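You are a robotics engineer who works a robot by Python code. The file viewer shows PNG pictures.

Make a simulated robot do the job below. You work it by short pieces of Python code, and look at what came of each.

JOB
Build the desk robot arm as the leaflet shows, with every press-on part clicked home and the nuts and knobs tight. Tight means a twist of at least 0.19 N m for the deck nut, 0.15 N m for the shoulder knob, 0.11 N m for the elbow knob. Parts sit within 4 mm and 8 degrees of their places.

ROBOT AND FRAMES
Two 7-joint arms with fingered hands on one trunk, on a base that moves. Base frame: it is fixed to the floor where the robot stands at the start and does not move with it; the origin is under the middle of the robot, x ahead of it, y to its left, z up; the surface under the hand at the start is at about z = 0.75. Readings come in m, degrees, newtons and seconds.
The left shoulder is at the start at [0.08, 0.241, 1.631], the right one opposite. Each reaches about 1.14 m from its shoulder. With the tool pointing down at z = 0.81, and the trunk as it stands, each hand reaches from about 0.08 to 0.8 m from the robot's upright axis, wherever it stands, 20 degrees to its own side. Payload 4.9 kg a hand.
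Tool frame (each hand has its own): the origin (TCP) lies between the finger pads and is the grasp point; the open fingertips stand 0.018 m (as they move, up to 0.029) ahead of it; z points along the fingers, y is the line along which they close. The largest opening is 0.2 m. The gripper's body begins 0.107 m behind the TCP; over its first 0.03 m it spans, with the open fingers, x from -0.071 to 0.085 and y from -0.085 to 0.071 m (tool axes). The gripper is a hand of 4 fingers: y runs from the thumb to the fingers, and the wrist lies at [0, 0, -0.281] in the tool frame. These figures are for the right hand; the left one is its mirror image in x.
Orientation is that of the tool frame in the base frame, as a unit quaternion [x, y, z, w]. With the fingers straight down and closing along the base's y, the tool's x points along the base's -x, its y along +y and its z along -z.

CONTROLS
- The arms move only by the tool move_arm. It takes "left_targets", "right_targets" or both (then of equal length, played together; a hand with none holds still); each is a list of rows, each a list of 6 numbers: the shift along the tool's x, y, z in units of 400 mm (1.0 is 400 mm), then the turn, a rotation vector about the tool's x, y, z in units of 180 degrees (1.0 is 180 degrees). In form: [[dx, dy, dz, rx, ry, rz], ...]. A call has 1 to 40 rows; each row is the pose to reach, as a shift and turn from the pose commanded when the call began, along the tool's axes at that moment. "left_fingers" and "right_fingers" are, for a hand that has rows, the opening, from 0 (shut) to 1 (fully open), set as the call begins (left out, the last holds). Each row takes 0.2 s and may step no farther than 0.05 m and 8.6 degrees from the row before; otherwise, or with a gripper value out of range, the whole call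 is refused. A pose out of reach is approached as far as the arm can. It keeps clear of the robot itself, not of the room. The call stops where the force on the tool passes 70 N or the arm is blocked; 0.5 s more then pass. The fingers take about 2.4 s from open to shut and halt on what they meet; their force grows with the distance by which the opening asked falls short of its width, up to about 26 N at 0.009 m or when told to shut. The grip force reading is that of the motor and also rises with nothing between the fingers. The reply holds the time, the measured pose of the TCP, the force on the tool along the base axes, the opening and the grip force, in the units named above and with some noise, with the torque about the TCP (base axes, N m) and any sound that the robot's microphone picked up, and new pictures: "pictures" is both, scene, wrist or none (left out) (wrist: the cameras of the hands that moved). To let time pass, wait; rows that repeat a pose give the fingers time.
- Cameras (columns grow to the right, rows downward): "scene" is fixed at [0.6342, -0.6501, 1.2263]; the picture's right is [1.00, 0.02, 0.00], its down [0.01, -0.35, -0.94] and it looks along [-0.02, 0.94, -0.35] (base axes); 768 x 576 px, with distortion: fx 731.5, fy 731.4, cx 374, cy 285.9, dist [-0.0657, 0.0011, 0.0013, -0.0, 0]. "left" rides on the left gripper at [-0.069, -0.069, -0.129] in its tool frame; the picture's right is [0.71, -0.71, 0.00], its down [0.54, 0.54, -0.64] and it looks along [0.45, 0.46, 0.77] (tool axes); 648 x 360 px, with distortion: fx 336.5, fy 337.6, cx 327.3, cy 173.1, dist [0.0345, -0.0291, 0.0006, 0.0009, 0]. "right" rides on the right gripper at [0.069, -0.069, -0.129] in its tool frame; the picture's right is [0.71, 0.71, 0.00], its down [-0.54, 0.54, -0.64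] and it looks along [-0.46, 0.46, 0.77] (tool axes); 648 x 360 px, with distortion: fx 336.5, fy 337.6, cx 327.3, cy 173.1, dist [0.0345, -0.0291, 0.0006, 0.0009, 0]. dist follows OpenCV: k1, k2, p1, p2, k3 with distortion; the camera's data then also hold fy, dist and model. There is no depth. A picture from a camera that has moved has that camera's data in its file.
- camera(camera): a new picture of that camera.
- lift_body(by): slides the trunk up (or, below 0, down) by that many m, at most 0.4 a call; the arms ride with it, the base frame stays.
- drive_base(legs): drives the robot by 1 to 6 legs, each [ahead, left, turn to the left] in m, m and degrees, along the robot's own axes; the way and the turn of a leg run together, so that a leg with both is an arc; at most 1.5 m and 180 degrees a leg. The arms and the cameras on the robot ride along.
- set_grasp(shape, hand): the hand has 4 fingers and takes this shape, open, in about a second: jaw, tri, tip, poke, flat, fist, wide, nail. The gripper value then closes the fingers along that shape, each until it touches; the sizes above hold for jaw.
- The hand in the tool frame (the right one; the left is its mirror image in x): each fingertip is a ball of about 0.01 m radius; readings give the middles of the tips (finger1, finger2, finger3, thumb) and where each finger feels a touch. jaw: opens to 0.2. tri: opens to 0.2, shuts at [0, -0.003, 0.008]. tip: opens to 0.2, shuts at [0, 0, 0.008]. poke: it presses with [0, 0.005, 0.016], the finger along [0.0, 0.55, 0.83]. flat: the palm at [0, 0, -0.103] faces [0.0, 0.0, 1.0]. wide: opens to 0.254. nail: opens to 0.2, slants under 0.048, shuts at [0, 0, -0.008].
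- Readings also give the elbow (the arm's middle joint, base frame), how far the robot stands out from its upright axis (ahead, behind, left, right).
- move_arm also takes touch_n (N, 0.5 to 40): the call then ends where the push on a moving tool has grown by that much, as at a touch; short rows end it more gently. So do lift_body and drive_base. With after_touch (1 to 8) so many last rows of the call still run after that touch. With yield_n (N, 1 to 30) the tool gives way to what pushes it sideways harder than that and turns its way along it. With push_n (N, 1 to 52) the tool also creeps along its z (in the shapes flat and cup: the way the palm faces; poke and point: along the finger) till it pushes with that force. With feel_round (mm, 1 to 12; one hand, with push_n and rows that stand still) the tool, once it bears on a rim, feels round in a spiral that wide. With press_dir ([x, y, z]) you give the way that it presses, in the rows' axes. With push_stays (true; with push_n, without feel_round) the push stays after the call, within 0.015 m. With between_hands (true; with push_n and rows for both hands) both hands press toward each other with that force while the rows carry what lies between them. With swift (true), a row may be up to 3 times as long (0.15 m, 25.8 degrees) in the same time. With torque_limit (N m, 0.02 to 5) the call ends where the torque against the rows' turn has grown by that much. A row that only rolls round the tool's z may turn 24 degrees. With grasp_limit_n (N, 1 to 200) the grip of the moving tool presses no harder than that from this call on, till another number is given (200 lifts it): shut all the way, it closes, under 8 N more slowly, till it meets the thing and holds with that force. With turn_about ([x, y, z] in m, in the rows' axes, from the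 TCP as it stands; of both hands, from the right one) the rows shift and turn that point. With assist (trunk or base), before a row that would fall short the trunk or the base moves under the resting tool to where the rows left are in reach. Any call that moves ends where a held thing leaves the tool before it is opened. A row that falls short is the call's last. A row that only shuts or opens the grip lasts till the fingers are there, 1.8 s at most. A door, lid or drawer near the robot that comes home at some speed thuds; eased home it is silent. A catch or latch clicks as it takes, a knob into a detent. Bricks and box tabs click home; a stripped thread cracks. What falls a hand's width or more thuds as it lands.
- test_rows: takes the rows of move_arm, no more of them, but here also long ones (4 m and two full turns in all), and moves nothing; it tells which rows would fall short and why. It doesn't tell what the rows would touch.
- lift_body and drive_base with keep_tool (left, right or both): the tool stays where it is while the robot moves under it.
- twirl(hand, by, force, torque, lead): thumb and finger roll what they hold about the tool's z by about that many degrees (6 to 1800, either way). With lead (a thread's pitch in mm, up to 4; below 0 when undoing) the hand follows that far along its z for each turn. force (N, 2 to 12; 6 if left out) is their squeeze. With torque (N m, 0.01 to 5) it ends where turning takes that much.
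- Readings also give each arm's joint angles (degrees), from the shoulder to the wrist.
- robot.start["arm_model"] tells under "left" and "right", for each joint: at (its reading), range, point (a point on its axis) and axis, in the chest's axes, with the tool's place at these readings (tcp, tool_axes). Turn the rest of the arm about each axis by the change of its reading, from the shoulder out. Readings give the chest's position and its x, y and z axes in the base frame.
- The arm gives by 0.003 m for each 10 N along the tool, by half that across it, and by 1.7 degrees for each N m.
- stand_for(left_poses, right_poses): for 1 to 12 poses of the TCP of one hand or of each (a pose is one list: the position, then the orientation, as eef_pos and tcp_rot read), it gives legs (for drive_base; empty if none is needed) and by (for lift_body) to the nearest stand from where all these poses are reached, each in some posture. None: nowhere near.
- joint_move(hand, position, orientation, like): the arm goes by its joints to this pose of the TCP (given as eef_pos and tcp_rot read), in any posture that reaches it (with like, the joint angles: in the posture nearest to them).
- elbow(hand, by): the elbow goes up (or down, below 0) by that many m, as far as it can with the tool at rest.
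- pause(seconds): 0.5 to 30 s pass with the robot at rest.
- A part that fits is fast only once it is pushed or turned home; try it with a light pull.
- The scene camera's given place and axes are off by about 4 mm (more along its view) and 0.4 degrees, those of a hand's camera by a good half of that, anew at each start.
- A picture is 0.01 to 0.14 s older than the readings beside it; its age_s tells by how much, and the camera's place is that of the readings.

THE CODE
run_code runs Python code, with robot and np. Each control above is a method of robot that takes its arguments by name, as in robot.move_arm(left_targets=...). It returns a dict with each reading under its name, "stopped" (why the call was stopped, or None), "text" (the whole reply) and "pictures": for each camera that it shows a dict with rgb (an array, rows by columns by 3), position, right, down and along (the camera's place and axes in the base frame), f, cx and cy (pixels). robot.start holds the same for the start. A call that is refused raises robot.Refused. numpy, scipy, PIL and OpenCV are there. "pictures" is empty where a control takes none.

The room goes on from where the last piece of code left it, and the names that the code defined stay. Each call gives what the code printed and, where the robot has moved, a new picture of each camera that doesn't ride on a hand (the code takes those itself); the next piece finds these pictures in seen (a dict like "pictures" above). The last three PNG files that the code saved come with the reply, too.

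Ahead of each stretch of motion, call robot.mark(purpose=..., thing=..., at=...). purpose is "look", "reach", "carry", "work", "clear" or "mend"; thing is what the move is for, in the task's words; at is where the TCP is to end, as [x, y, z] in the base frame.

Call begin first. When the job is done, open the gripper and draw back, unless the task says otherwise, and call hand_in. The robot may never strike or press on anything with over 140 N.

Request:
begin()

```text
The code runs in /workdir/runs/start0.
t: 0.0
left_eef_pos: [0.4474, 0.5287, 1.0335]
left_tcp_rot: [0.0, 1.0, -0.001, -0.001]
left_force: [0.3, 0.4, -0.3]
left_moment: [-0.01, -0.01, -0.01]
left_opening: 0.1998
left_grip_force: 0.1
left_shape: jaw
left_fingertips: [[-0.1106, 0.0002, 0.0079], [-0.0002, 0.1098, 0.0078], [0.1107, 0.0002, 0.0081], [0.0001, -0.1094, 0.0079]]
left_joint angles: [31.2, 3.4, 7.4, 110.5, -0.4, -113.8, 51.3]
left_elbow: [0.1348, 0.2807, 1.1878]
right_eef_pos: [0.497, 0.0038, 1.0177]
right_tcp_rot: [0.001, 1.0, -0.001, -0.001]
right_force: [-0.2, -0.2, -0.8]
right_moment: [-0.03, 0.01, -0.02]
right_opening: 0.2
right_grip_force: 0.2
right_shape: jaw
right_fingertips: [[0.109, -0.0002, 0.0081], [0.0003, 0.1086, 0.0082], [-0.1091, -0.0005, 0.0071], [0.0003, -0.1097, 0.0077]]
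right_joint angles: [-22.7, 5.0, -8.3, 106.3, 0.7, -111.1, -58.9]
right_elbow: [0.1515, -0.2039, 1.186]
trunk travel left (down, up): [-0.648, 0.192]
robot x, y, heading: [-0.0008, -0.0003, 0.1]
stands out: [0.617, 0.3, 0.649, 0.341]
chest position: [0.0035, 0.0028, 1.6305]
chest axes: [[1.0, 0.0, -0.0026], [0.0, 1.0, -0.0014], [0.0026, 0.0014, 1.0]]
at 0 s; pictures: scene
```

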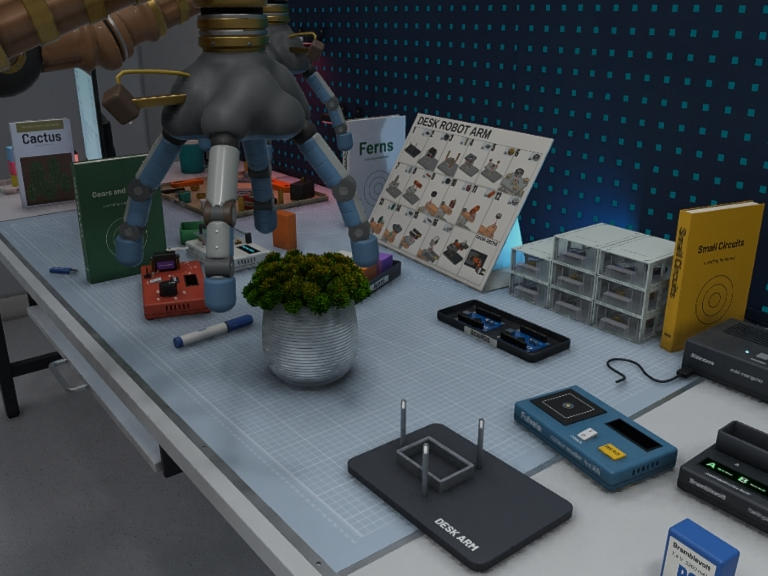

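```python
from PIL import Image
import cv2, json
print(robot.start.keys())
print(robot.start['arm_model'])
P={}
for c in ['scene','left','right']:
    r=robot.camera(camera=c)
    p=r['pictures'][c]
    P[c]=p
    print(c,{k:v for k,v in p.items() if k!='rgb'})
    im=Image.fromarray(p['rgb'])
    im.resize((im.width*2,im.height*2),Image.LANCZOS).save(f'{c}0.png')
```

```text
dict_keys(['stopped', 'text', 't', 'left_eef_pos', 'left_tcp_rot', 'left_force', 'left_moment', 'left_opening', 'left_grip_force', 'left_shape', 'left_fingertips', 'left_joint angles', 'left_elbow', 'right_eef_pos', 'right_tcp_rot', 'right_force', 'right_moment', 'right_opening', 'right_grip_force', 'right_shape', 'right_fingertips', 'right_joint angles', 'right_elbow', 'trunk travel left (down, up)', 'robot x, y, heading', 'stands out', 'chest position', 'chest axes', 'pictures', 'arm_model'])
{'left': {'at': [31.21, 3.43, 7.38, 110.5, -0.43, -113.82, 51.25], 'range': [[-107.0, 107.0], [-66.0, 124.0], [-147.0, 147.0], [2.0, 147.0], [-164.0, 164.0], [-115.0, 115.0], [-172.0, 172.0]], 'point': [[0.0754, 0.2386, 0.111], [0.0757, 0.2387, 0.0007], [0.0829, 0.2431, -0.1332], [0.132, 0.279, -0.4431], [0.2394, 0.3648, -0.427], [0.4392, 0.5254, -0.3125], [0.4395, 0.5255, -0.3825]], 'axis': [[-0.0026, -0.0014, 1.0], [0.5182, -0.8553, 0.0002], [-0.0538, -0.0323, 0.998], [0.6235, -0.7818, 0.0083], [-0.7117, -0.5719, -0.4079], [0.6259, -0.7799, 0.0013], [-0.0043, -0.0017, 1.0]], 'slides': [False, False, False, False, False, False, False], 'tcp': [0.4404, 0.5258, -0.5932], 'tool_axes': [[-1.0, -0.0001, -0.0043], [-0.0001, 1.0, 0.0017], [0.0043, 0.0017, -1.0]]}, 'right': {'at': [-22.65, 5.01, -8.25, 106.28, 0.74, -111.14, -58.86], 'range': [[-107.0, 107.0], [-66.0, 124.0], [-147.0, 147.0], [2.0, 147.0], [-164.0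, 164.0], [-115.0, 115.0], [-172.0, 172.0]], 'point': [[0.0754, -0.2433, 0.1103], [0.0757, -0.2432, 0.0], [0.0869, -0.2385, -0.1336], [0.1483, -0.2063, -0.4417], [0.2668, -0.1353, -0.432], [0.4904, -0.0001, -0.3295], [0.4907, 0.0, -0.3995]], 'axis': [[0.0026, 0.0014, -1.0], [0.3852, -0.9228, -0.0002], [0.0833, 0.035, -0.9959], [0.5131, -0.8583, 0.0127], [0.7967, 0.4817, 0.365], [0.5171, -0.8559, 0.0008], [0.0043, 0.0017, -1.0]], 'slides': [False, False, False, False, False, False, False], 'tcp': [0.4916, 0.0004, -0.6102], 'tool_axes': [[-1.0, 0.0001, -0.0043], [0.0001, 1.0, 0.0017], [0.0043, 0.0017, -1.0]]}}
scene {'position': array([ 0.6342, -0.6501,  1.2263]), 'right': array([0.9997, 0.0242, 0.    ]), 'down': array([ 0.0084, -0.3464, -0.9381]), 'along': array([-0.0227,  0.9378, -0.3465]), 'f': 731.5, 'cx': 374.0, 'cy': 285.9, 'fy': 731.4, 'dist': array([-0.0657,  0.0011,  0.0013, -0.    ,  0.    ]), 'model': 'radial', 'age_s': 0.064}
left {'position': array([0.5157, 0.4592, 1.1632]), 'right': array([-0.7068, -0.7075,  0.002 ]), 'down': array([-0.541 ,  0.5423,  0.6428]), 'along': array([-0.4559,  0.4532, -0.766 ]), 'f': 336.5, 'cx': 327.3, 'cy': 173.1, 'fy': 337.6, 'dist': array([ 0.0345, -0.0291,  0.0006,  0.0009,  0.    ]), 'model': 'radial', 'age_s': 0.075}
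right {'position': array([ 0.4286, -0.0655,  1.1471]), 'right': array([-7.078e-01,  7.064e-01, -7.000e-04]), 'down': array([0.5413, 0.5431, 0.6419]), 'along': array([ 0.4537,  0.454 , -0.7668]), 'f': 336.5, 'cx': 327.3, 'cy': 173.1, 'fy': 337.6, 'dist': array([ 0.0345, -0.0291,  0.0006,  0.0009,  0.    ]), 'model': 'radial', 'age_s': 0.081}
at 0 s; pictures: scene0.png, left0.png, right0.png
```

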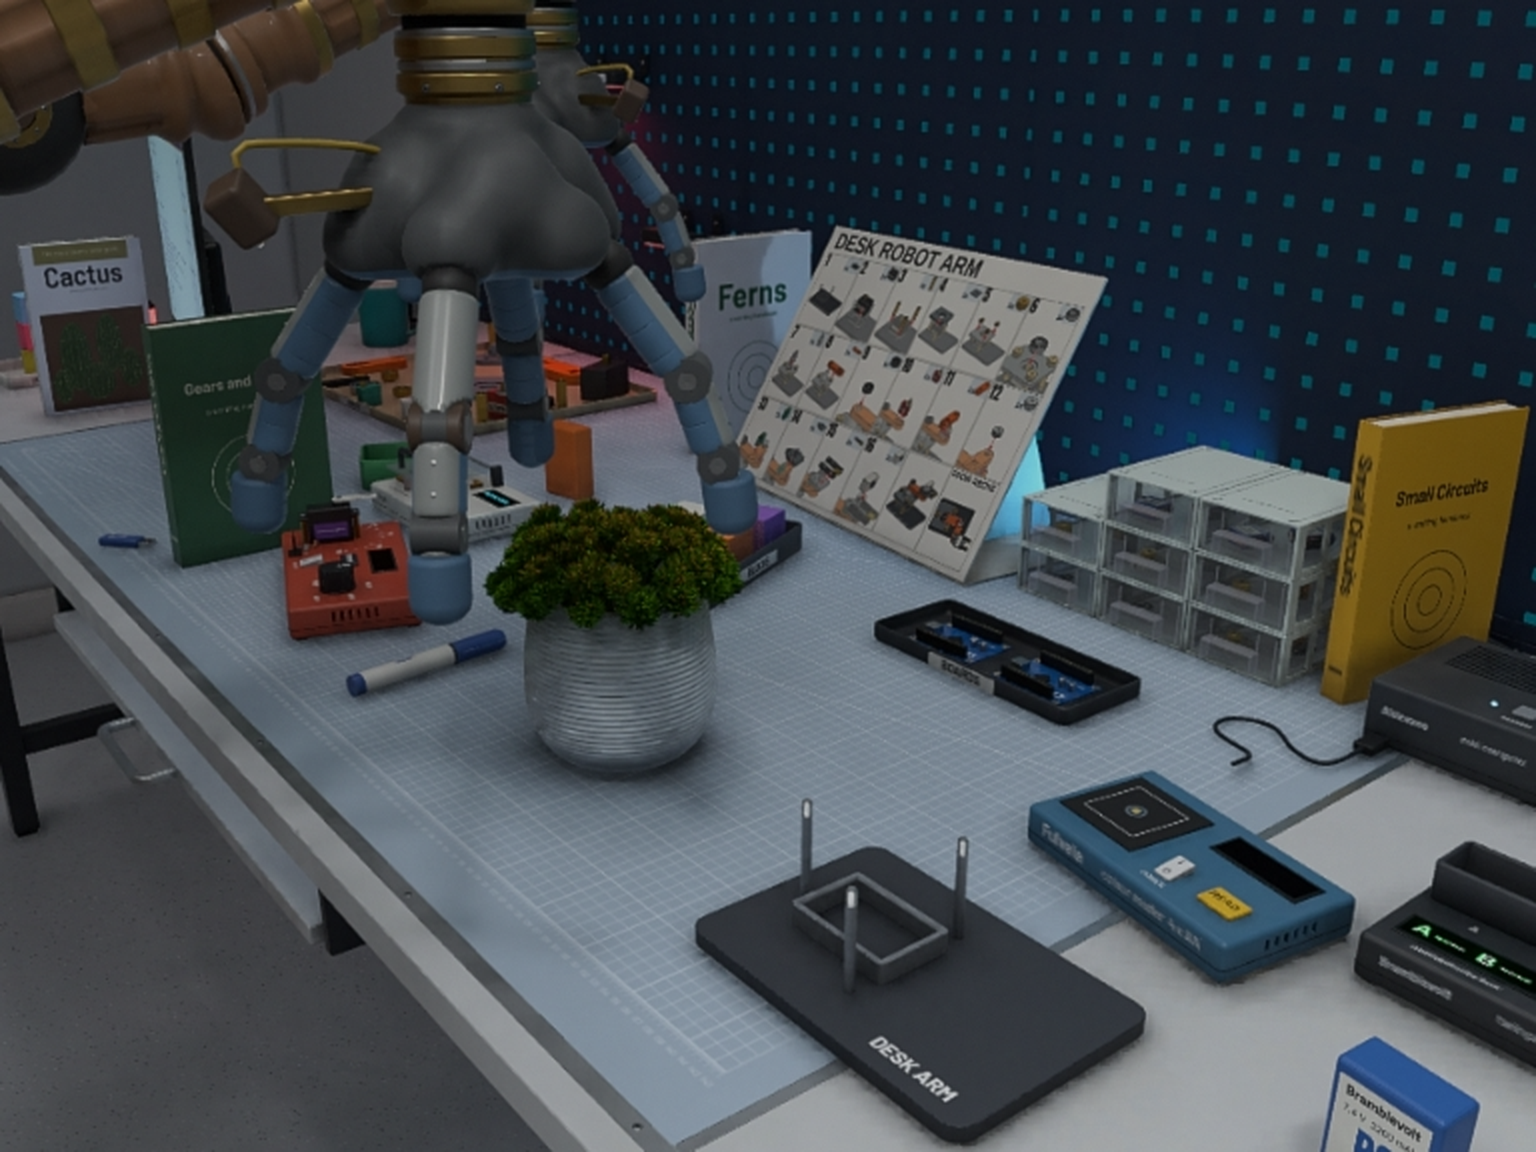

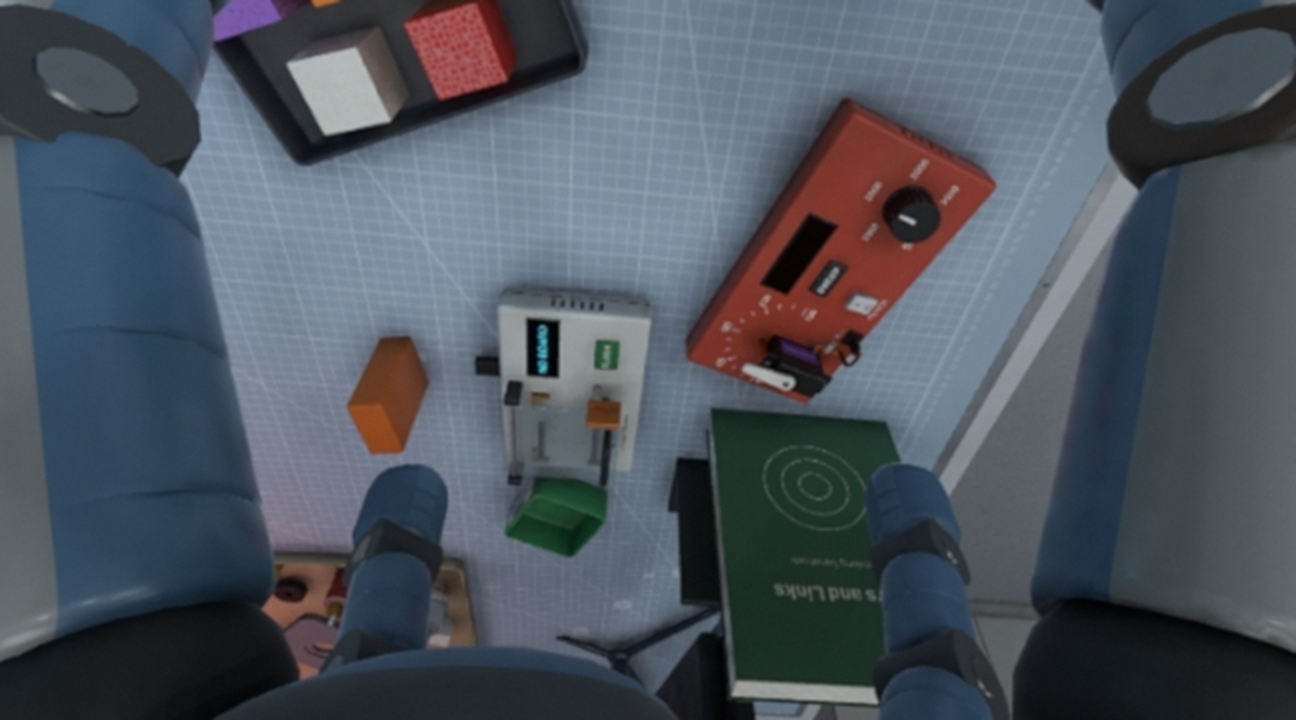

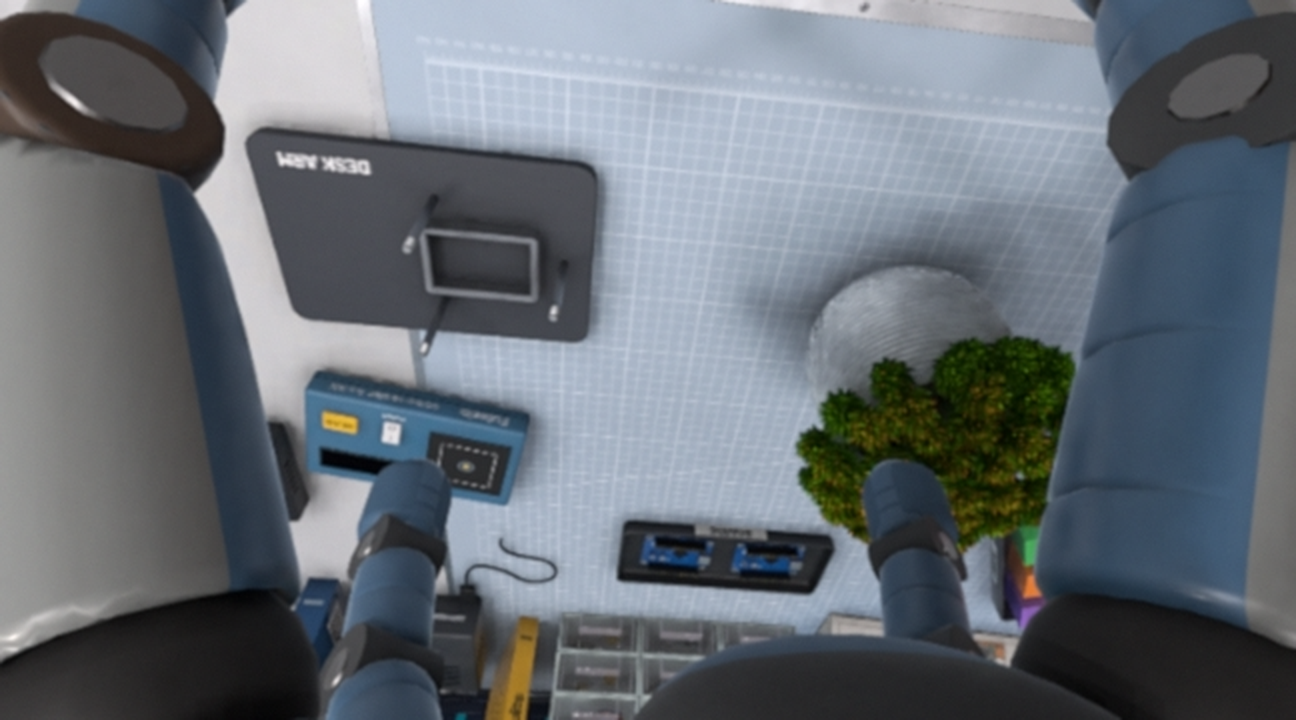

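```python
from scipy.spatial.transform import Rotation as Rot
np.set_printoptions(precision=4,suppress=True,linewidth=160)
def Kof(p): return np.array([[p['f'],0,p['cx']],[0,p.get('fy',p['f']),p['cy']],[0,0,1.]])
def Rof(p): return np.array([p['right'],p['down'],p['along']])
def ray(p,u,v):
    x=cv2.undistortPoints(np.array([[[u,v]]],float),Kof(p),np.array(p['dist'],float))[0,0]
    d=Rof(p).T@np.array([x[0],x[1],1.]); return d/np.linalg.norm(d)
def hit(p,u,v,z):
    d=ray(p,u,v); o=np.array(p['position']); return o+d*(z-o[2])/d[2]
def proj(p,X):
    X=np.atleast_2d(np.array(X,float)); Xc=(X-np.array(p['position']))@Rof(p).T
    uv,_=cv2.projectPoints(Xc,np.zeros(3),np.zeros(3),Kof(p),np.array(p['dist'],float)); return uv[:,0]
def tri(*obs):
    A=np.zeros((3,3));b=np.zeros(3)
    for p,u,v in obs:
        d=ray(p,u,v);M=np.eye(3)-np.outer(d,d);A+=M;b+=M@np.array(p['position'])
    X=np.linalg.solve(A,b)
    res=[np.linalg.norm(np.cross(X-np.array(p['position']),ray(p,u,v))) for p,u,v in obs]
    return X,np.array(res)
def crop(p,box,s,name,grid=0):
    rgb=p['rgb'] if isinstance(p,dict) else p
    x0,y0,x1,y1=box
    im=cv2.resize(np.ascontiguousarray(rgb[y0:y1,x0:x1]),None,fx=s,fy=s,interpolation=cv2.INTER_CUBIC)
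    if grid:
        for x in range((x0//grid+1)*grid,x1,grid):
            X=int((x-x0+.5)*s); cv2.line(im,(X,0),(X,8),(255,255,0),1); cv2.putText(im,str(x),(X-10,20),0,.35,(255,255,0),1)
        for y in range((y0//grid+1)*grid,y1,grid):
            Y=int((y-y0+.5)*s); cv2.line(im,(0,Y),(8,Y),(255,255,0),1); cv2.putText(im,str(y),(10,Y+4),0,.35,(255,255,0),1)
    Image.fromarray(im).save(name); return im
def avg(c,n=6):
    ps=[robot.camera(camera=c)['pictures'][c] for i in range(n)]
    p=dict(ps[-1]); p['rgb']=np.clip(np.mean([q['rgb'].astype(float) for q in ps],0)+.5,0,255).astype(np.uint8)
    for k in ['position','right','down','along']: p[k]=np.mean([q[k] for q in ps],0)
    return p
S0=avg('scene',10); L0=avg('left',4); R0=avg('right',4)
crop(S0,(355,100,565,300),6,'leaf.png')
crop(S0,(140,150,350,240),7,'tray.png',20)
for n,(u,v) in dict(baseA=(348,462),baseB=(435,423),baseC=(572,507),baseD=(480,568),leafL=(369,233),leafR=(482,291),trayR=(329,200),trayL=(163,200),plant=(310,365),edge1=(0,245),edge2=(295,575),book=(90,283),book2=(165,270)).items():
    print(n,hit(S0,u,v,0.75))
print(tri((S0,403.5,401),(R0,277,158)),tri((S0,481.5,420),(R0,212,175)),tri((S0,425.7,445),(R0,204,124)))
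```

```text
baseA [0.5874 0.0591 0.75  ]
baseB [0.6911 0.147  0.75  ]
baseC [ 0.8248 -0.0188  0.75  ]
baseD [ 0.7191 -0.1106  0.75  ]
leafL [0.5827 0.9957 0.75  ]
leafR [0.8031 0.6168 0.75  ]
trayR [0.4622 1.3206 0.75  ]
trayL [-0.001   1.3157  0.75  ]
plant [0.518  0.3048 0.75  ]
edge1 [-0.2505  0.8876  0.75  ]
edge2 [ 0.5494 -0.1236  0.75  ]
book [0.0574 0.6427 0.75  ]
book2 [0.181  0.7215 0.75  ]
(array([0.6483, 0.0674, 0.8237]), array([0.0019, 0.0019])) (array([0.7297, 0.0278, 0.8227]), array([0.0032, 0.0032])) (array([ 0.6694, -0.0206,  0.8233]), array([0.0018, 0.0018]))
at 0 s; pictures: leaf.png, tray.png
```

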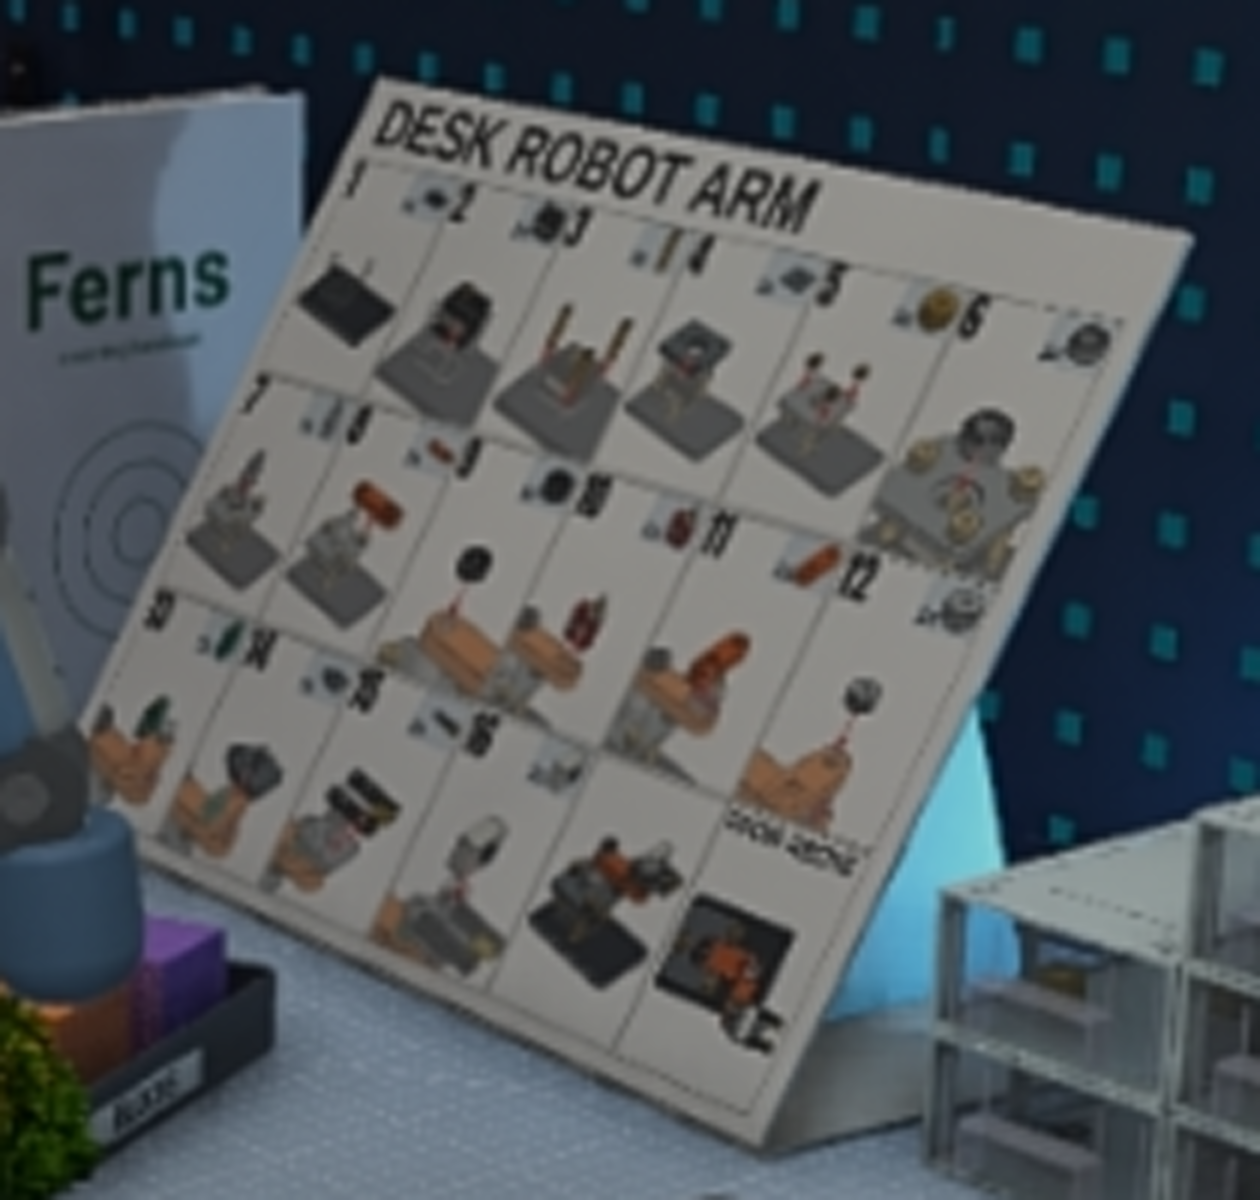

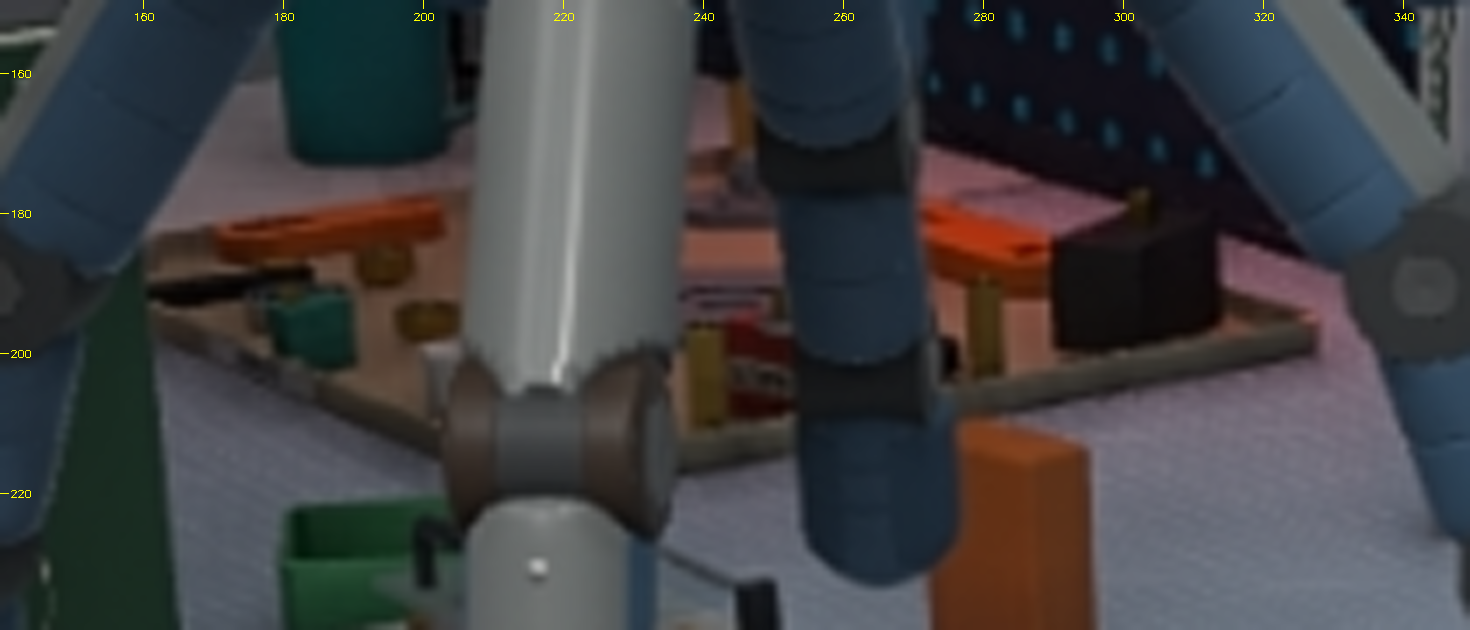

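```python
from scipy.optimize import least_squares
e=np.array([0.5494+0.2505,-0.1236-0.8876]); e/=np.linalg.norm(e)
TH=np.arctan2(e[0],-e[1]); print(np.degrees(TH))
RD=Rot.from_euler('z',TH).as_matrix()
def d2b(v): return RD@np.array(v,float)
def b2d(v): return RD.T@np.array(v,float)
def ortho(p,X0,X1,Y0,Y1,res,z=0.75,step=0.1,name=None):
    # picture: up = +X (into desk), left = +Y
    Xs=np.arange(X1,X0,-res);Ys=np.arange(Y1,Y0,-res)
    XX,YY=np.meshgrid(Xs,Ys,indexing='ij')
    W=np.stack([XX,YY,np.full_like(XX,z)],-1).reshape(-1,3)@RD.T
    Xc=(W-np.array(p['position']))@Rof(p).T
    x=Xc[:,0]/Xc[:,2];y=Xc[:,1]/Xc[:,2];r2=x*x+y*y;k=p['dist']
    f=1+k[0]*r2+k[1]*r2*r2
    xd=x*f+2*k[2]*x*y+k[3]*(r2+2*x*x); yd=y*f+k[2]*(r2+2*y*y)+2*k[3]*x*y
    u=xd*p['f']+p['cx'];v=yd*p['fy']+p['cy'];bad=(Xc[:,2]<0.01)|(r2>1.6);u[bad]=-9
    im=cv2.remap(p['rgb'],u.reshape(XX.shape).astype('f4'),v.reshape(XX.shape).astype('f4'),cv2.INTER_CUBIC)
    if step:
        for X in np.arange(np.ceil(X0/step)*step,X1,step):
            r=int(round((X1-X)/res));cv2.line(im,(0,r),(10,r),(255,255,0),1);cv2.putText(im,'%.2f'%X,(12,r+4),0,.4,(255,255,0),1)
            for Y in np.arange(np.ceil(Y0/step)*step,Y1,step):
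                c=int(round((Y1-Y)/res));cv2.circle(im,(c,r),1,(255,255,0),-1)
        for Y in np.arange(np.ceil(Y0/step)*step,Y1,step):
            c=int(round((Y1-Y)/res));cv2.line(im,(c,0),(c,10),(255,255,0),1);cv2.putText(im,'%.2f'%Y,(c-15,22),0,.4,(255,255,0),1)
    if name: Image.fromarray(im).save(name)
    return im
ortho(S0,0.2,1.5,-0.8,1.4,0.0015,name='oS.png')
a=ortho(L0,0.2,1.5,-0.8,1.4,0.0015);b=ortho(R0,0.2,1.5,-0.8,1.4,0.0015)
a[:,int(1.4/0.0015):]=b[:,int(1.4/0.0015):];Image.fromarray(a).save('oH.png')
uv=np.array([[369,233],[482.3,291],[554,138.7],[418,113]])
def lf(x):
    o=np.array([x[0],x[1],0.752]);ux=np.array([np.cos(x[2]),np.sin(x[2]),0]);n=np.array([-ux[1],ux[0],0]);up=n*np.sin(x[3])+np.array([0,0,np.cos(x[3])])
    return np.array([o,o+ux*x[4],o+ux*x[4]+up*x[5],o+up*x[5]])
s=least_squares(lambda x:(proj(S0,lf(x))-uv).ravel(),[.58,1,-1,.5,.44,.3]);print(s.x,s.fun);LF=lf(s.x);print(LF,LF@RD)
print(tri((S0,318.5,563),(R0,865/2,8/2)), tri((S0,204,447),(R0,865/2,8/2)))
print(tri((S0,568,405.5),(R0,465/2,466/2)),tri((S0,616.5,382),(R0,502/2,541/2)))
```

```text
38.34541889862778
[ 0.5789  0.9917 -1.0356  0.4762  0.4441  0.3022] [-1.6634 -0.3491  1.4664  0.3682 -1.5368  0.4381  1.7496 -0.6676]
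[[0.5789 0.9917 0.752 ]
 [0.8054 0.6096 0.752 ]
 [0.9246 0.6803 1.0206]
 [0.6981 1.0623 1.0206]] [[ 1.0693  0.4186  0.752 ]
 [ 1.0099 -0.0216  0.752 ]
 [ 1.1472 -0.0401  1.0206]
 [ 1.2065  0.4001  1.0206]]
(array([0.47  , 0.191 , 0.4798]), array([0.0632, 0.0632])) (array([0.4163, 0.081 , 0.7525]), array([0.0003, 0.0003]))
(array([0.8495, 0.1324, 0.7826]), array([0.0023, 0.0023])) (array([0.9405, 0.2343, 0.7619]), array([0.002, 0.002]))
at 0 s; pictures: oS.png, oH.png
```

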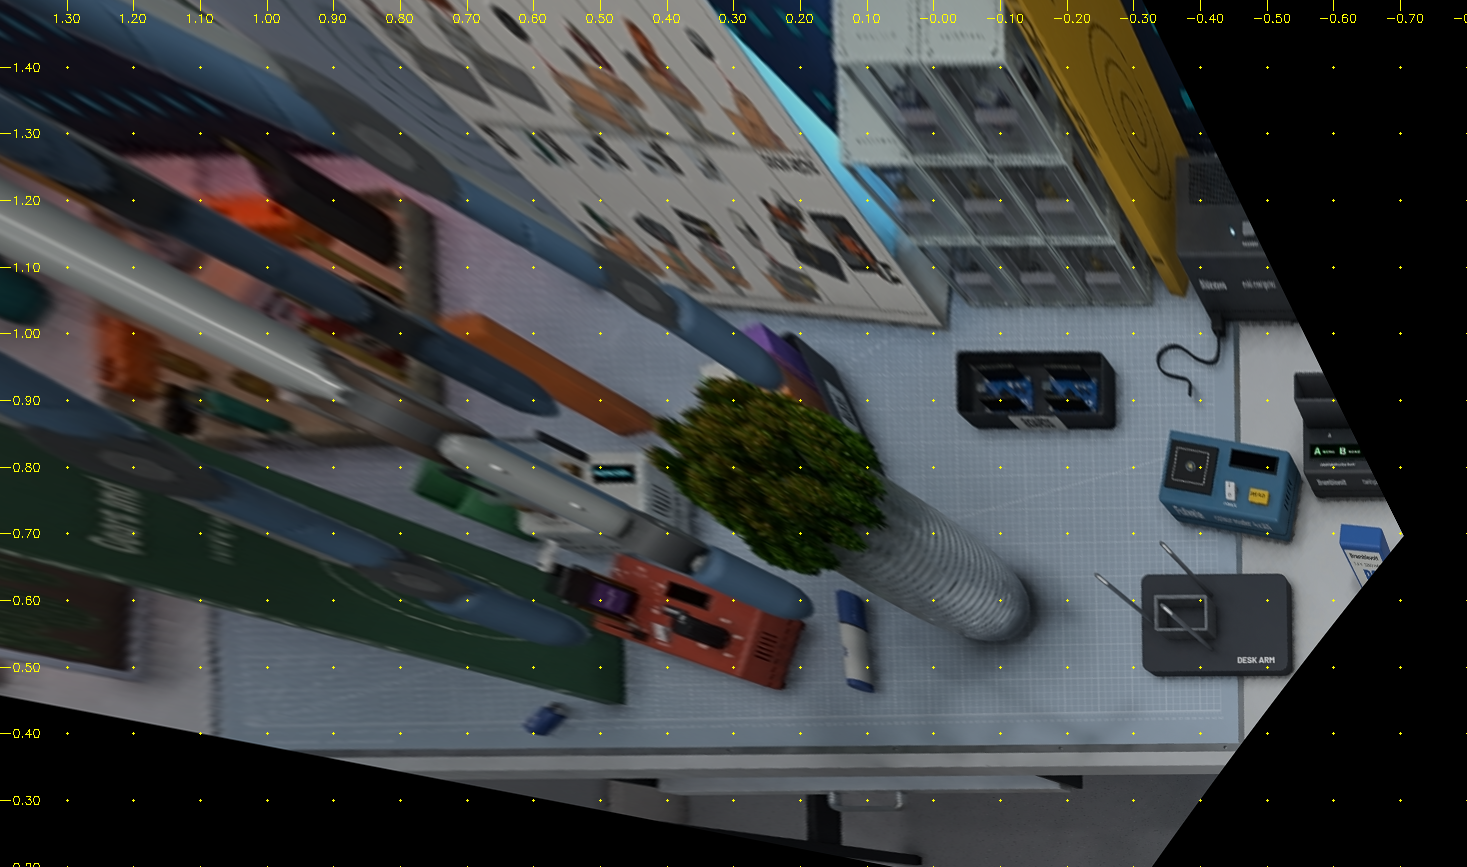

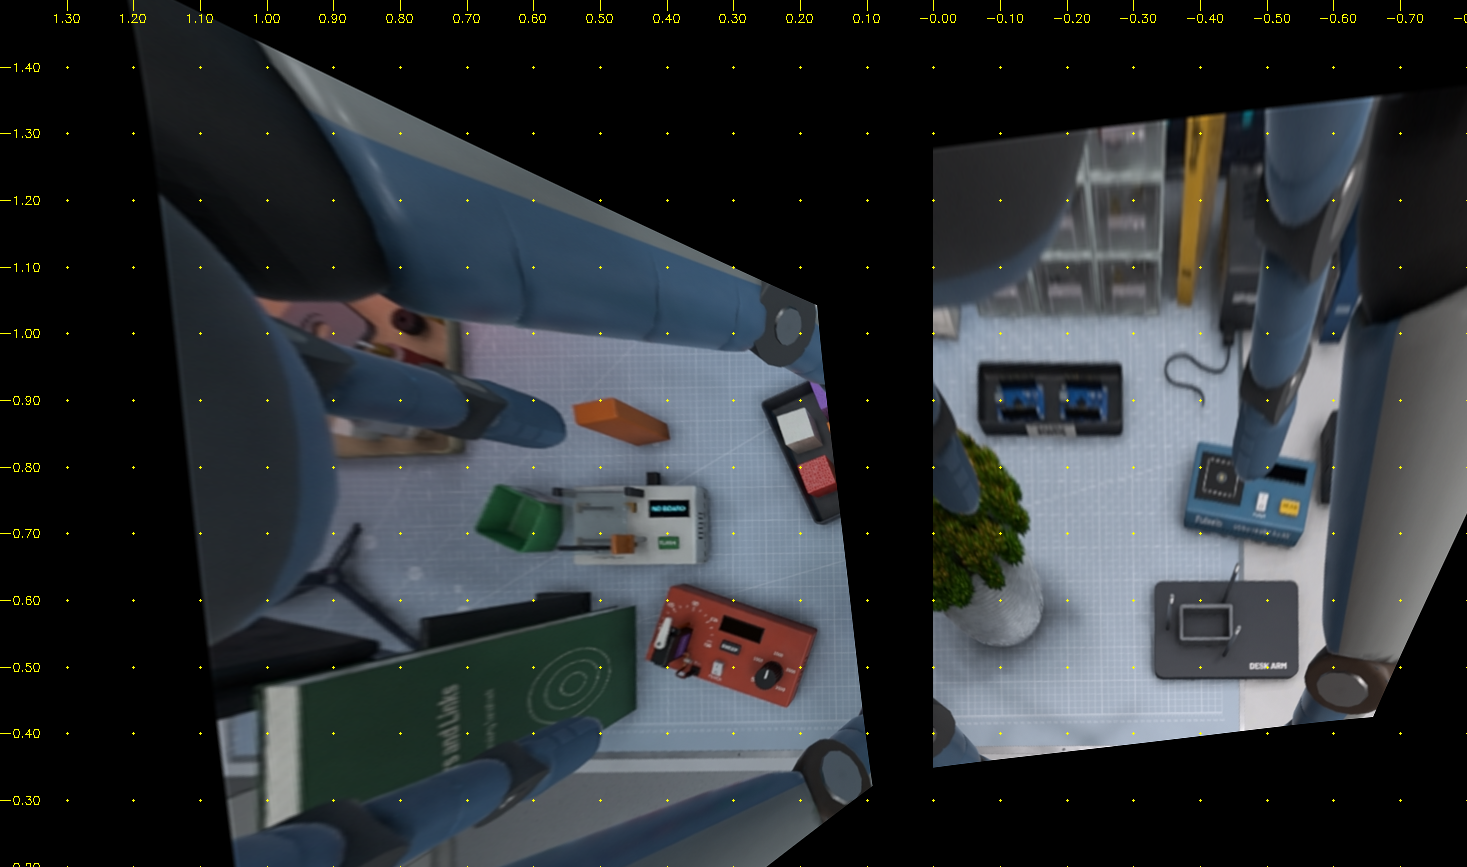

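```python
def Rdown(yaw):  # tool straight down; yaw (deg) about vertical relative to the desk frame; 0 = start-like pose facing desk
    return Rot.from_euler('z',TH+np.radians(yaw))*Rot.from_quat([0,1,0,0])
def pose(pd,R): return list(d2b(pd))+list(R.as_quat())
for pd in [(0.87,0.78,0.78),(1.0,0.95,0.78),(1.12,0.8,0.79),(1.12,1.15,0.78),(0.87,1.15,0.78),(0.56,-0.4,0.8)]:
    for h in ['left','right']:
        try:
            r=robot.stand_for(**{h+'_poses':[pose(pd,Rdown(0))]}); print(pd,h,r['text'])
        except Exception as ex: print(ex)
crop(S0,(0,40,200,300),5,'a.png',20)
crop(L0,(230,200,520,360),4,'b.png',20)
```

```text
(0.87, 0.78, 0.78) left legs: [[0.0, 0.3, 0.0]]
by: -0.3
(0.87, 0.78, 0.78) right legs: [[-0.075, 0.675, 0.0], [0.0, 0.0, 30.0]]
by: -0.4
(1.0, 0.95, 0.78) left legs: [[-0.075, 0.525, 0.0]]
by: -0.3
(1.0, 0.95, 0.78) right legs: [[-0.225, 0.75, 0.0], [0.0, 0.0, 60.0]]
by: -0.5
(1.12, 0.8, 0.79) left legs: [[-0.075, 0.525, 0.0]]
by: -0.4
(1.12, 0.8, 0.79) right legs: [[-0.3, 0.9, 0.0], [0.0, 0.0, 60.0]]
by: -0.3
(1.12, 1.15, 0.78) left legs: [[-0.3, 0.825, 0.0]]
by: -0.4
(1.12, 1.15, 0.78) right legs: [[-0.45, 1.05, 0.0], [0.0, 0.0, 60.0]]
by: -0.5
(0.87, 1.15, 0.78) left legs: [[-0.15, 0.6, 0.0]]
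by: -0.3
(0.87, 1.15, 0.78) right legs: [[-0.375, 1.05, 0.0], [0.0, 0.0, 30.0]]
by: -0.2
(0.56, -0.4, 0.8) left legs: []
by: -0.3
(0.56, -0.4, 0.8) right legs: [[0.075, 0.0, 0.0]]
by: -0.2
at 0 s; pictures: scene, a.png, b.png
```

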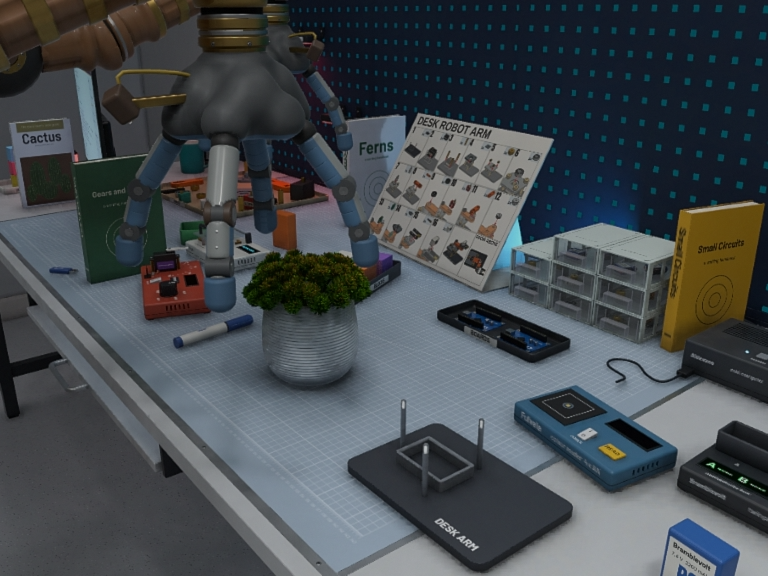

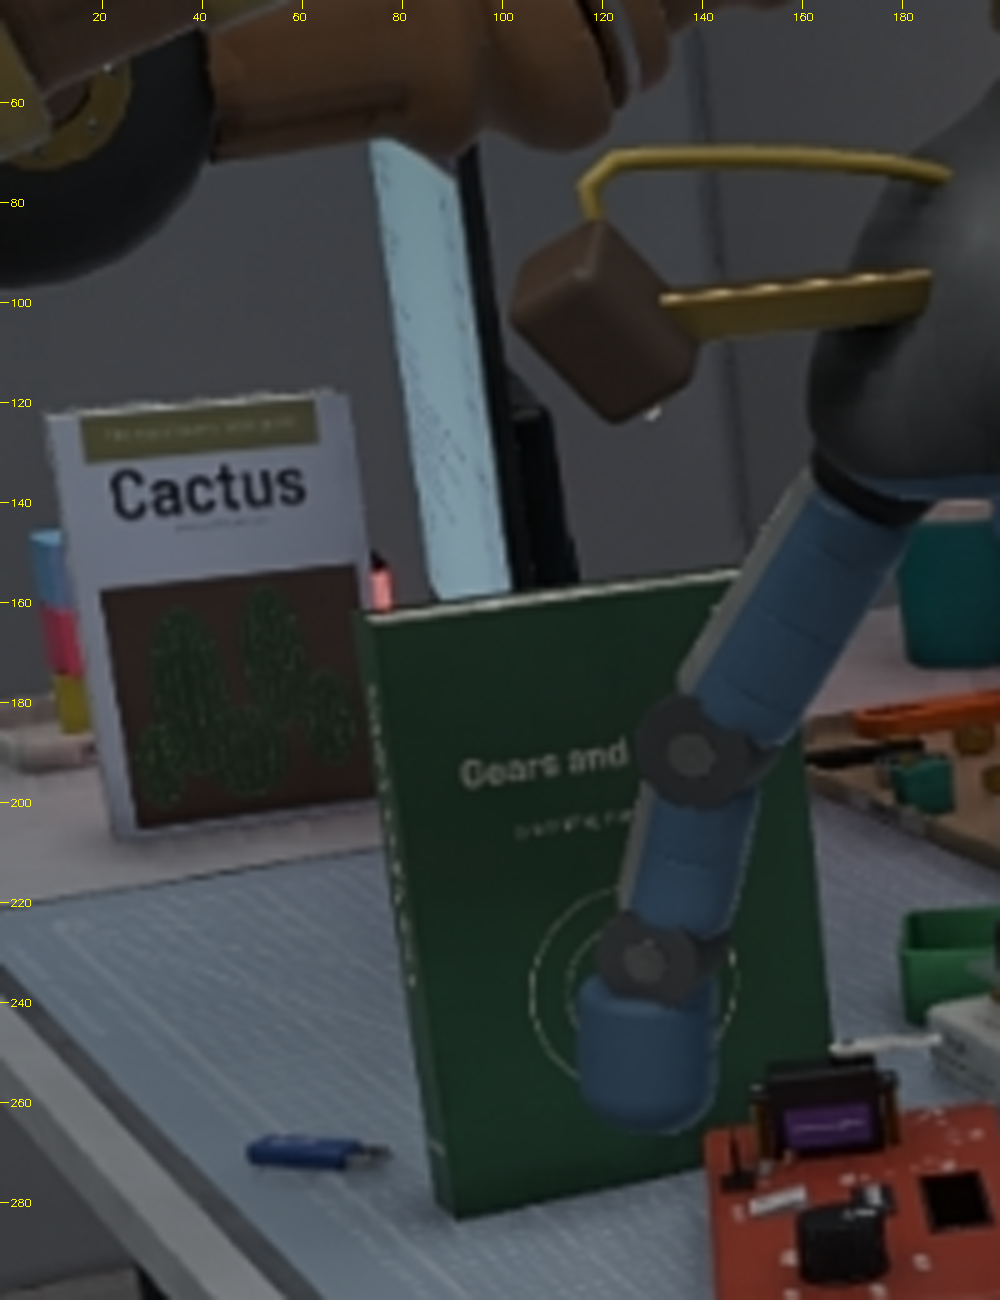

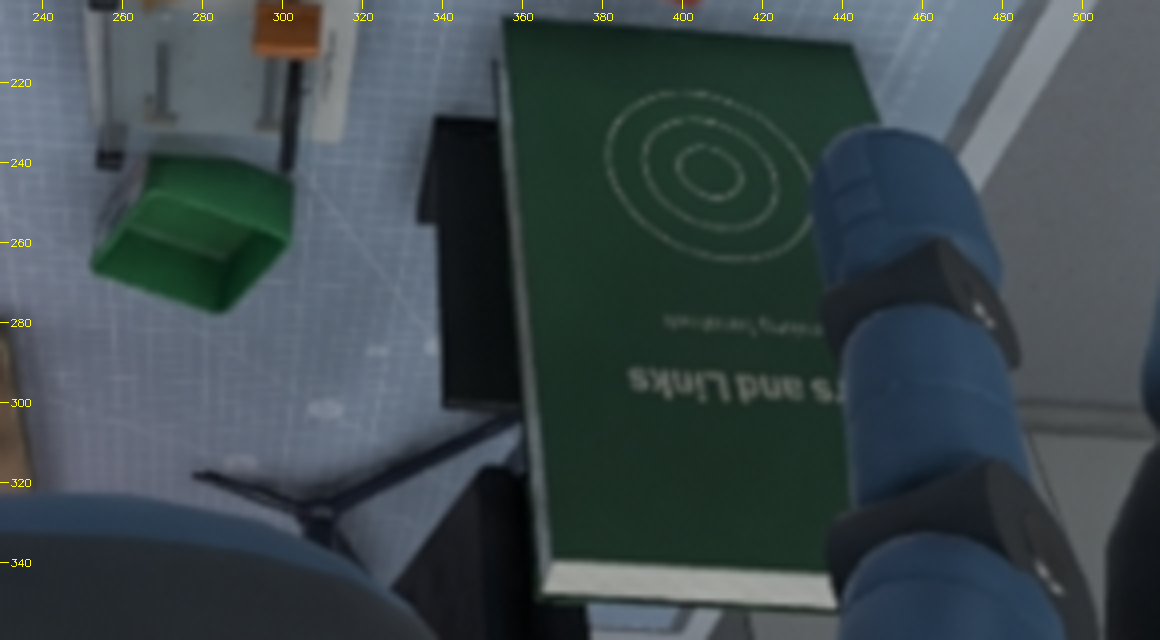

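```python
def hitX(p,u,v,X):
    d=b2d(ray(p,u,v));o=b2d(p['position']);return o+d*(X-o[0])/d[0]
def hitY(p,u,v,Y):
    d=b2d(ray(p,u,v));o=b2d(p['position']);return o+d*(Y-o[1])/d[1]
for X in (0.5,0.53,0.56):
    print(X,hitX(S0,74,67.5,X),hitX(S0,92,75,X),hitX(S0,87,159,X),hitX(S0,101,158,X))
print('foot',b2d(hit(L0,310,327,.76)),b2d(hit(L0,278,318,.755)),b2d(hit(L0,360,304,.755)))
X,r=tri((S0,96,120),(L0,352,318));print(b2d(X),r)
print('book top',b2d(tri((S0,74,163),(L0,455,351))[0]),b2d(tri((S0,150,154),(L0,365,340))[0]))
print('plant top',hitY(S0,305,250,-0.07))
AM=robot.start['arm_model']
def fk(hand,q,chest_p,chest_R):
    m=AM[hand];R=np.eye(3);t=np.zeros(3);pts=[]
    for i in range(7):
        p=np.array(m['point'][i]);a=np.array(m['axis'][i]);a=a/np.linalg.norm(a)
        pts.append(R@p+t)
        Ri=Rot.from_rotvec(a*np.radians(q[i]-m['at'][i])).as_matrix()
        t=R@(p-Ri@p)+t;R=R@Ri
    tcp=R@np.array(m['tcp'])+t;Rt=R@np.array(m['tool_axes']).T
    pts=np.array(pts+[tcp])@chest_R.T+chest_p
    return pts,chest_R@Rt
s=robot.start
for h in ['left','right']:
    pts,Rt=fk(h,s[h+'_joint angles'],np.array(s['chest position']),np.array(s['chest axes']).T);print(pts,Rt,s[h+'_eef_pos'])
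    print(np.linalg.norm(pts[3]-pts[1]),np.linalg.norm(pts[5]-pts[3]))
r=robot.test_rows(left_targets=[[0,0,-0.1,0,0,0]]);print(r)
```

```text
0.5 [0.5    0.5967 1.1422] [0.5    0.4845 1.1337] [0.5    0.584  0.9662] [0.5    0.4886 0.9817]
0.53 [0.53   0.7076 1.136 ] [0.53   0.5871 1.1268] [0.53  0.694 0.947] [0.53   0.5915 0.9636]
0.56 [0.56   0.8184 1.1298] [0.56   0.6896 1.12  ] [0.56   0.8039 0.9278] [0.56   0.6944 0.9455]
foot [0.634  0.8796 0.76  ] [0.715  0.8529 0.755 ] [0.5269 0.7656 0.755 ]
[0.5563 0.5071 0.9904] [0.0762 0.0762]
book top [0.4562 0.5046 0.9688] [0.5898 0.4649 0.9773]
plant top [ 0.601 -0.07   0.921]
[[0.0792 0.2416 1.741 ]
 [0.0792 0.2415 1.6307]
 [0.086  0.2457 1.4967]
 [0.1341 0.2811 1.1866]
 [0.2416 0.3669 1.2023]
 [0.4417 0.5277 1.3159]
 [0.4418 0.5277 1.2459]
 [0.4422 0.5276 1.0352]] [[-1.     -0.0009  0.0018]
 [-0.0009  1.     -0.0001]
 [-0.0018 -0.0001 -1.    ]] [0.4474, 0.5287, 1.0335]
0.44917032452475325 0.4149007329930429
[[ 0.0792 -0.2403  1.7409]
 [ 0.0792 -0.2404  1.6306]
 [ 0.09   -0.2359  1.497 ]
 [ 0.1505 -0.2041  1.1887]
 [ 0.2689 -0.1328  1.198 ]
 [ 0.4925  0.0029  1.2998]
 [ 0.4927  0.0029  1.2298]
 [ 0.4933  0.003   1.0191]] [[-1.     -0.0021  0.0028]
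 [-0.0021  1.      0.0001]
 [-0.0028  0.0001 -1.    ]] [0.497, 0.0038, 1.0177]
0.4491469897719222 0.41489900923142914
{'stopped': None, 'text': 'every row is in reach\nleft fingertips at the last pose, as now bent (base frame): [[0.555, 0.528, 1.067], [0.445, 0.638, 1.067], [0.335, 0.528, 1.067], [0.445, 0.418, 1.067]]', 'every row is in reach': '', 'left fingertips at the last pose, as now bent (base frame)': [[0.555, 0.528, 1.067], [0.445, 0.638, 1.067], [0.335, 0.528, 1.067], [0.445, 0.418, 1.067]], 'pictures': {}}
at 0 s; pictures: scene
```

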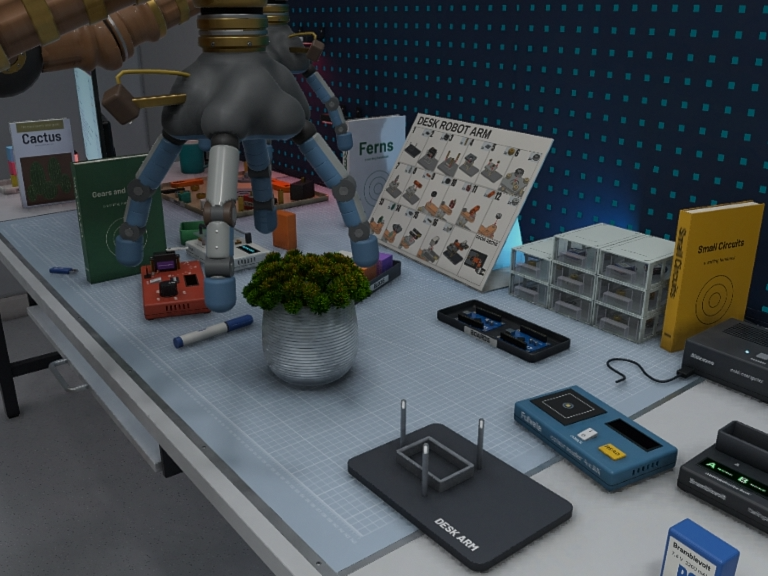

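```python
def standd(r):
    p=np.zeros(2);h=0
    if r.get('legs') is None: return None
    for a,l,t in r['legs']:
        p+=np.array([[np.cos(h),-np.sin(h)],[np.sin(h),np.cos(h)]])@[a,l];h+=np.radians(t)
    return b2d([p[0],p[1],0])[:2].round(3),round(np.degrees(h-TH),1),r['by']
for pd in [(1.0,0,0.8),(1.1,0,0.8),(1.2,0,0.8),(1.3,0,0.8),(1.4,0,0.8),(1.6,0,0.9),(1.2,-0.5,0.8),(1.2,1.0,0.8),(1.3,1.0,0.8),(1.2,1.6,0.8),(1.2,2,0.8)]:
    for h in ['left','right']:
        try:
            r=robot.stand_for(**{h+'_poses':[pose(pd,Rdown(0))]}); print(pd,h,standd(r), r['text'] if standd(r) is None else '')
        except Exception as ex: print(ex)
```

```text
(1.0, 0, 0.8) left (array([ 0.164, -0.034]), np.float64(-38.3), -0.3) 
(1.0, 0, 0.8) right (array([0.316, 0.037]), np.float64(-8.3), -0.4) 
(1.1, 0, 0.8) left (array([ 0.27 , -0.022]), np.float64(-38.3), -0.3) 
(1.1, 0, 0.8) right (array([0.316, 0.037]), np.float64(21.7), -0.3) 
(1.2, 0, 0.8) left (array([ 0.27 , -0.022]), np.float64(-38.3), -0.5) 
(1.2, 0, 0.8) right (array([0.304, 0.142]), np.float64(21.7), -0.5) 
(1.3, 0, 0.8) left None legs: None
by: None
(1.3, 0, 0.8) right None legs: None
by: None
(1.4, 0, 0.8) left None legs: None
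by: None
(1.4, 0, 0.8) right None legs: None
by: None
(1.6, 0, 0.9) left None legs: None
by: None
(1.6, 0, 0.9) right None legs: None
by: None
(1.2, -0.5, 0.8) left None legs: None
by: None
(1.2, -0.5, 0.8) right None legs: None
by: None
(1.2, 1.0, 0.8) left (array([0.277, 0.833]), np.float64(-38.3), -0.5) 
(1.2, 1.0, 0.8) right (array([0.311, 0.997]), np.float64(21.7), -0.5) 
(1.3, 1.0, 0.8) left (array([0.277, 0.833]), np.float64(-38.3), -0.5) 
(1.3, 1.0, 0.8) right None legs: None
by: None
(1.2, 1.6, 0.8) left (array([0.298, 1.103]), np.float64(-23.3), -0.5) 
(1.2, 1.6, 0.8) right None legs: None
by: None
(1.2, 2, 0.8) left None legs: None
by: None
(1.2, 2, 0.8) right None legs: None
by: None
at 0 s; pictures: scene
```

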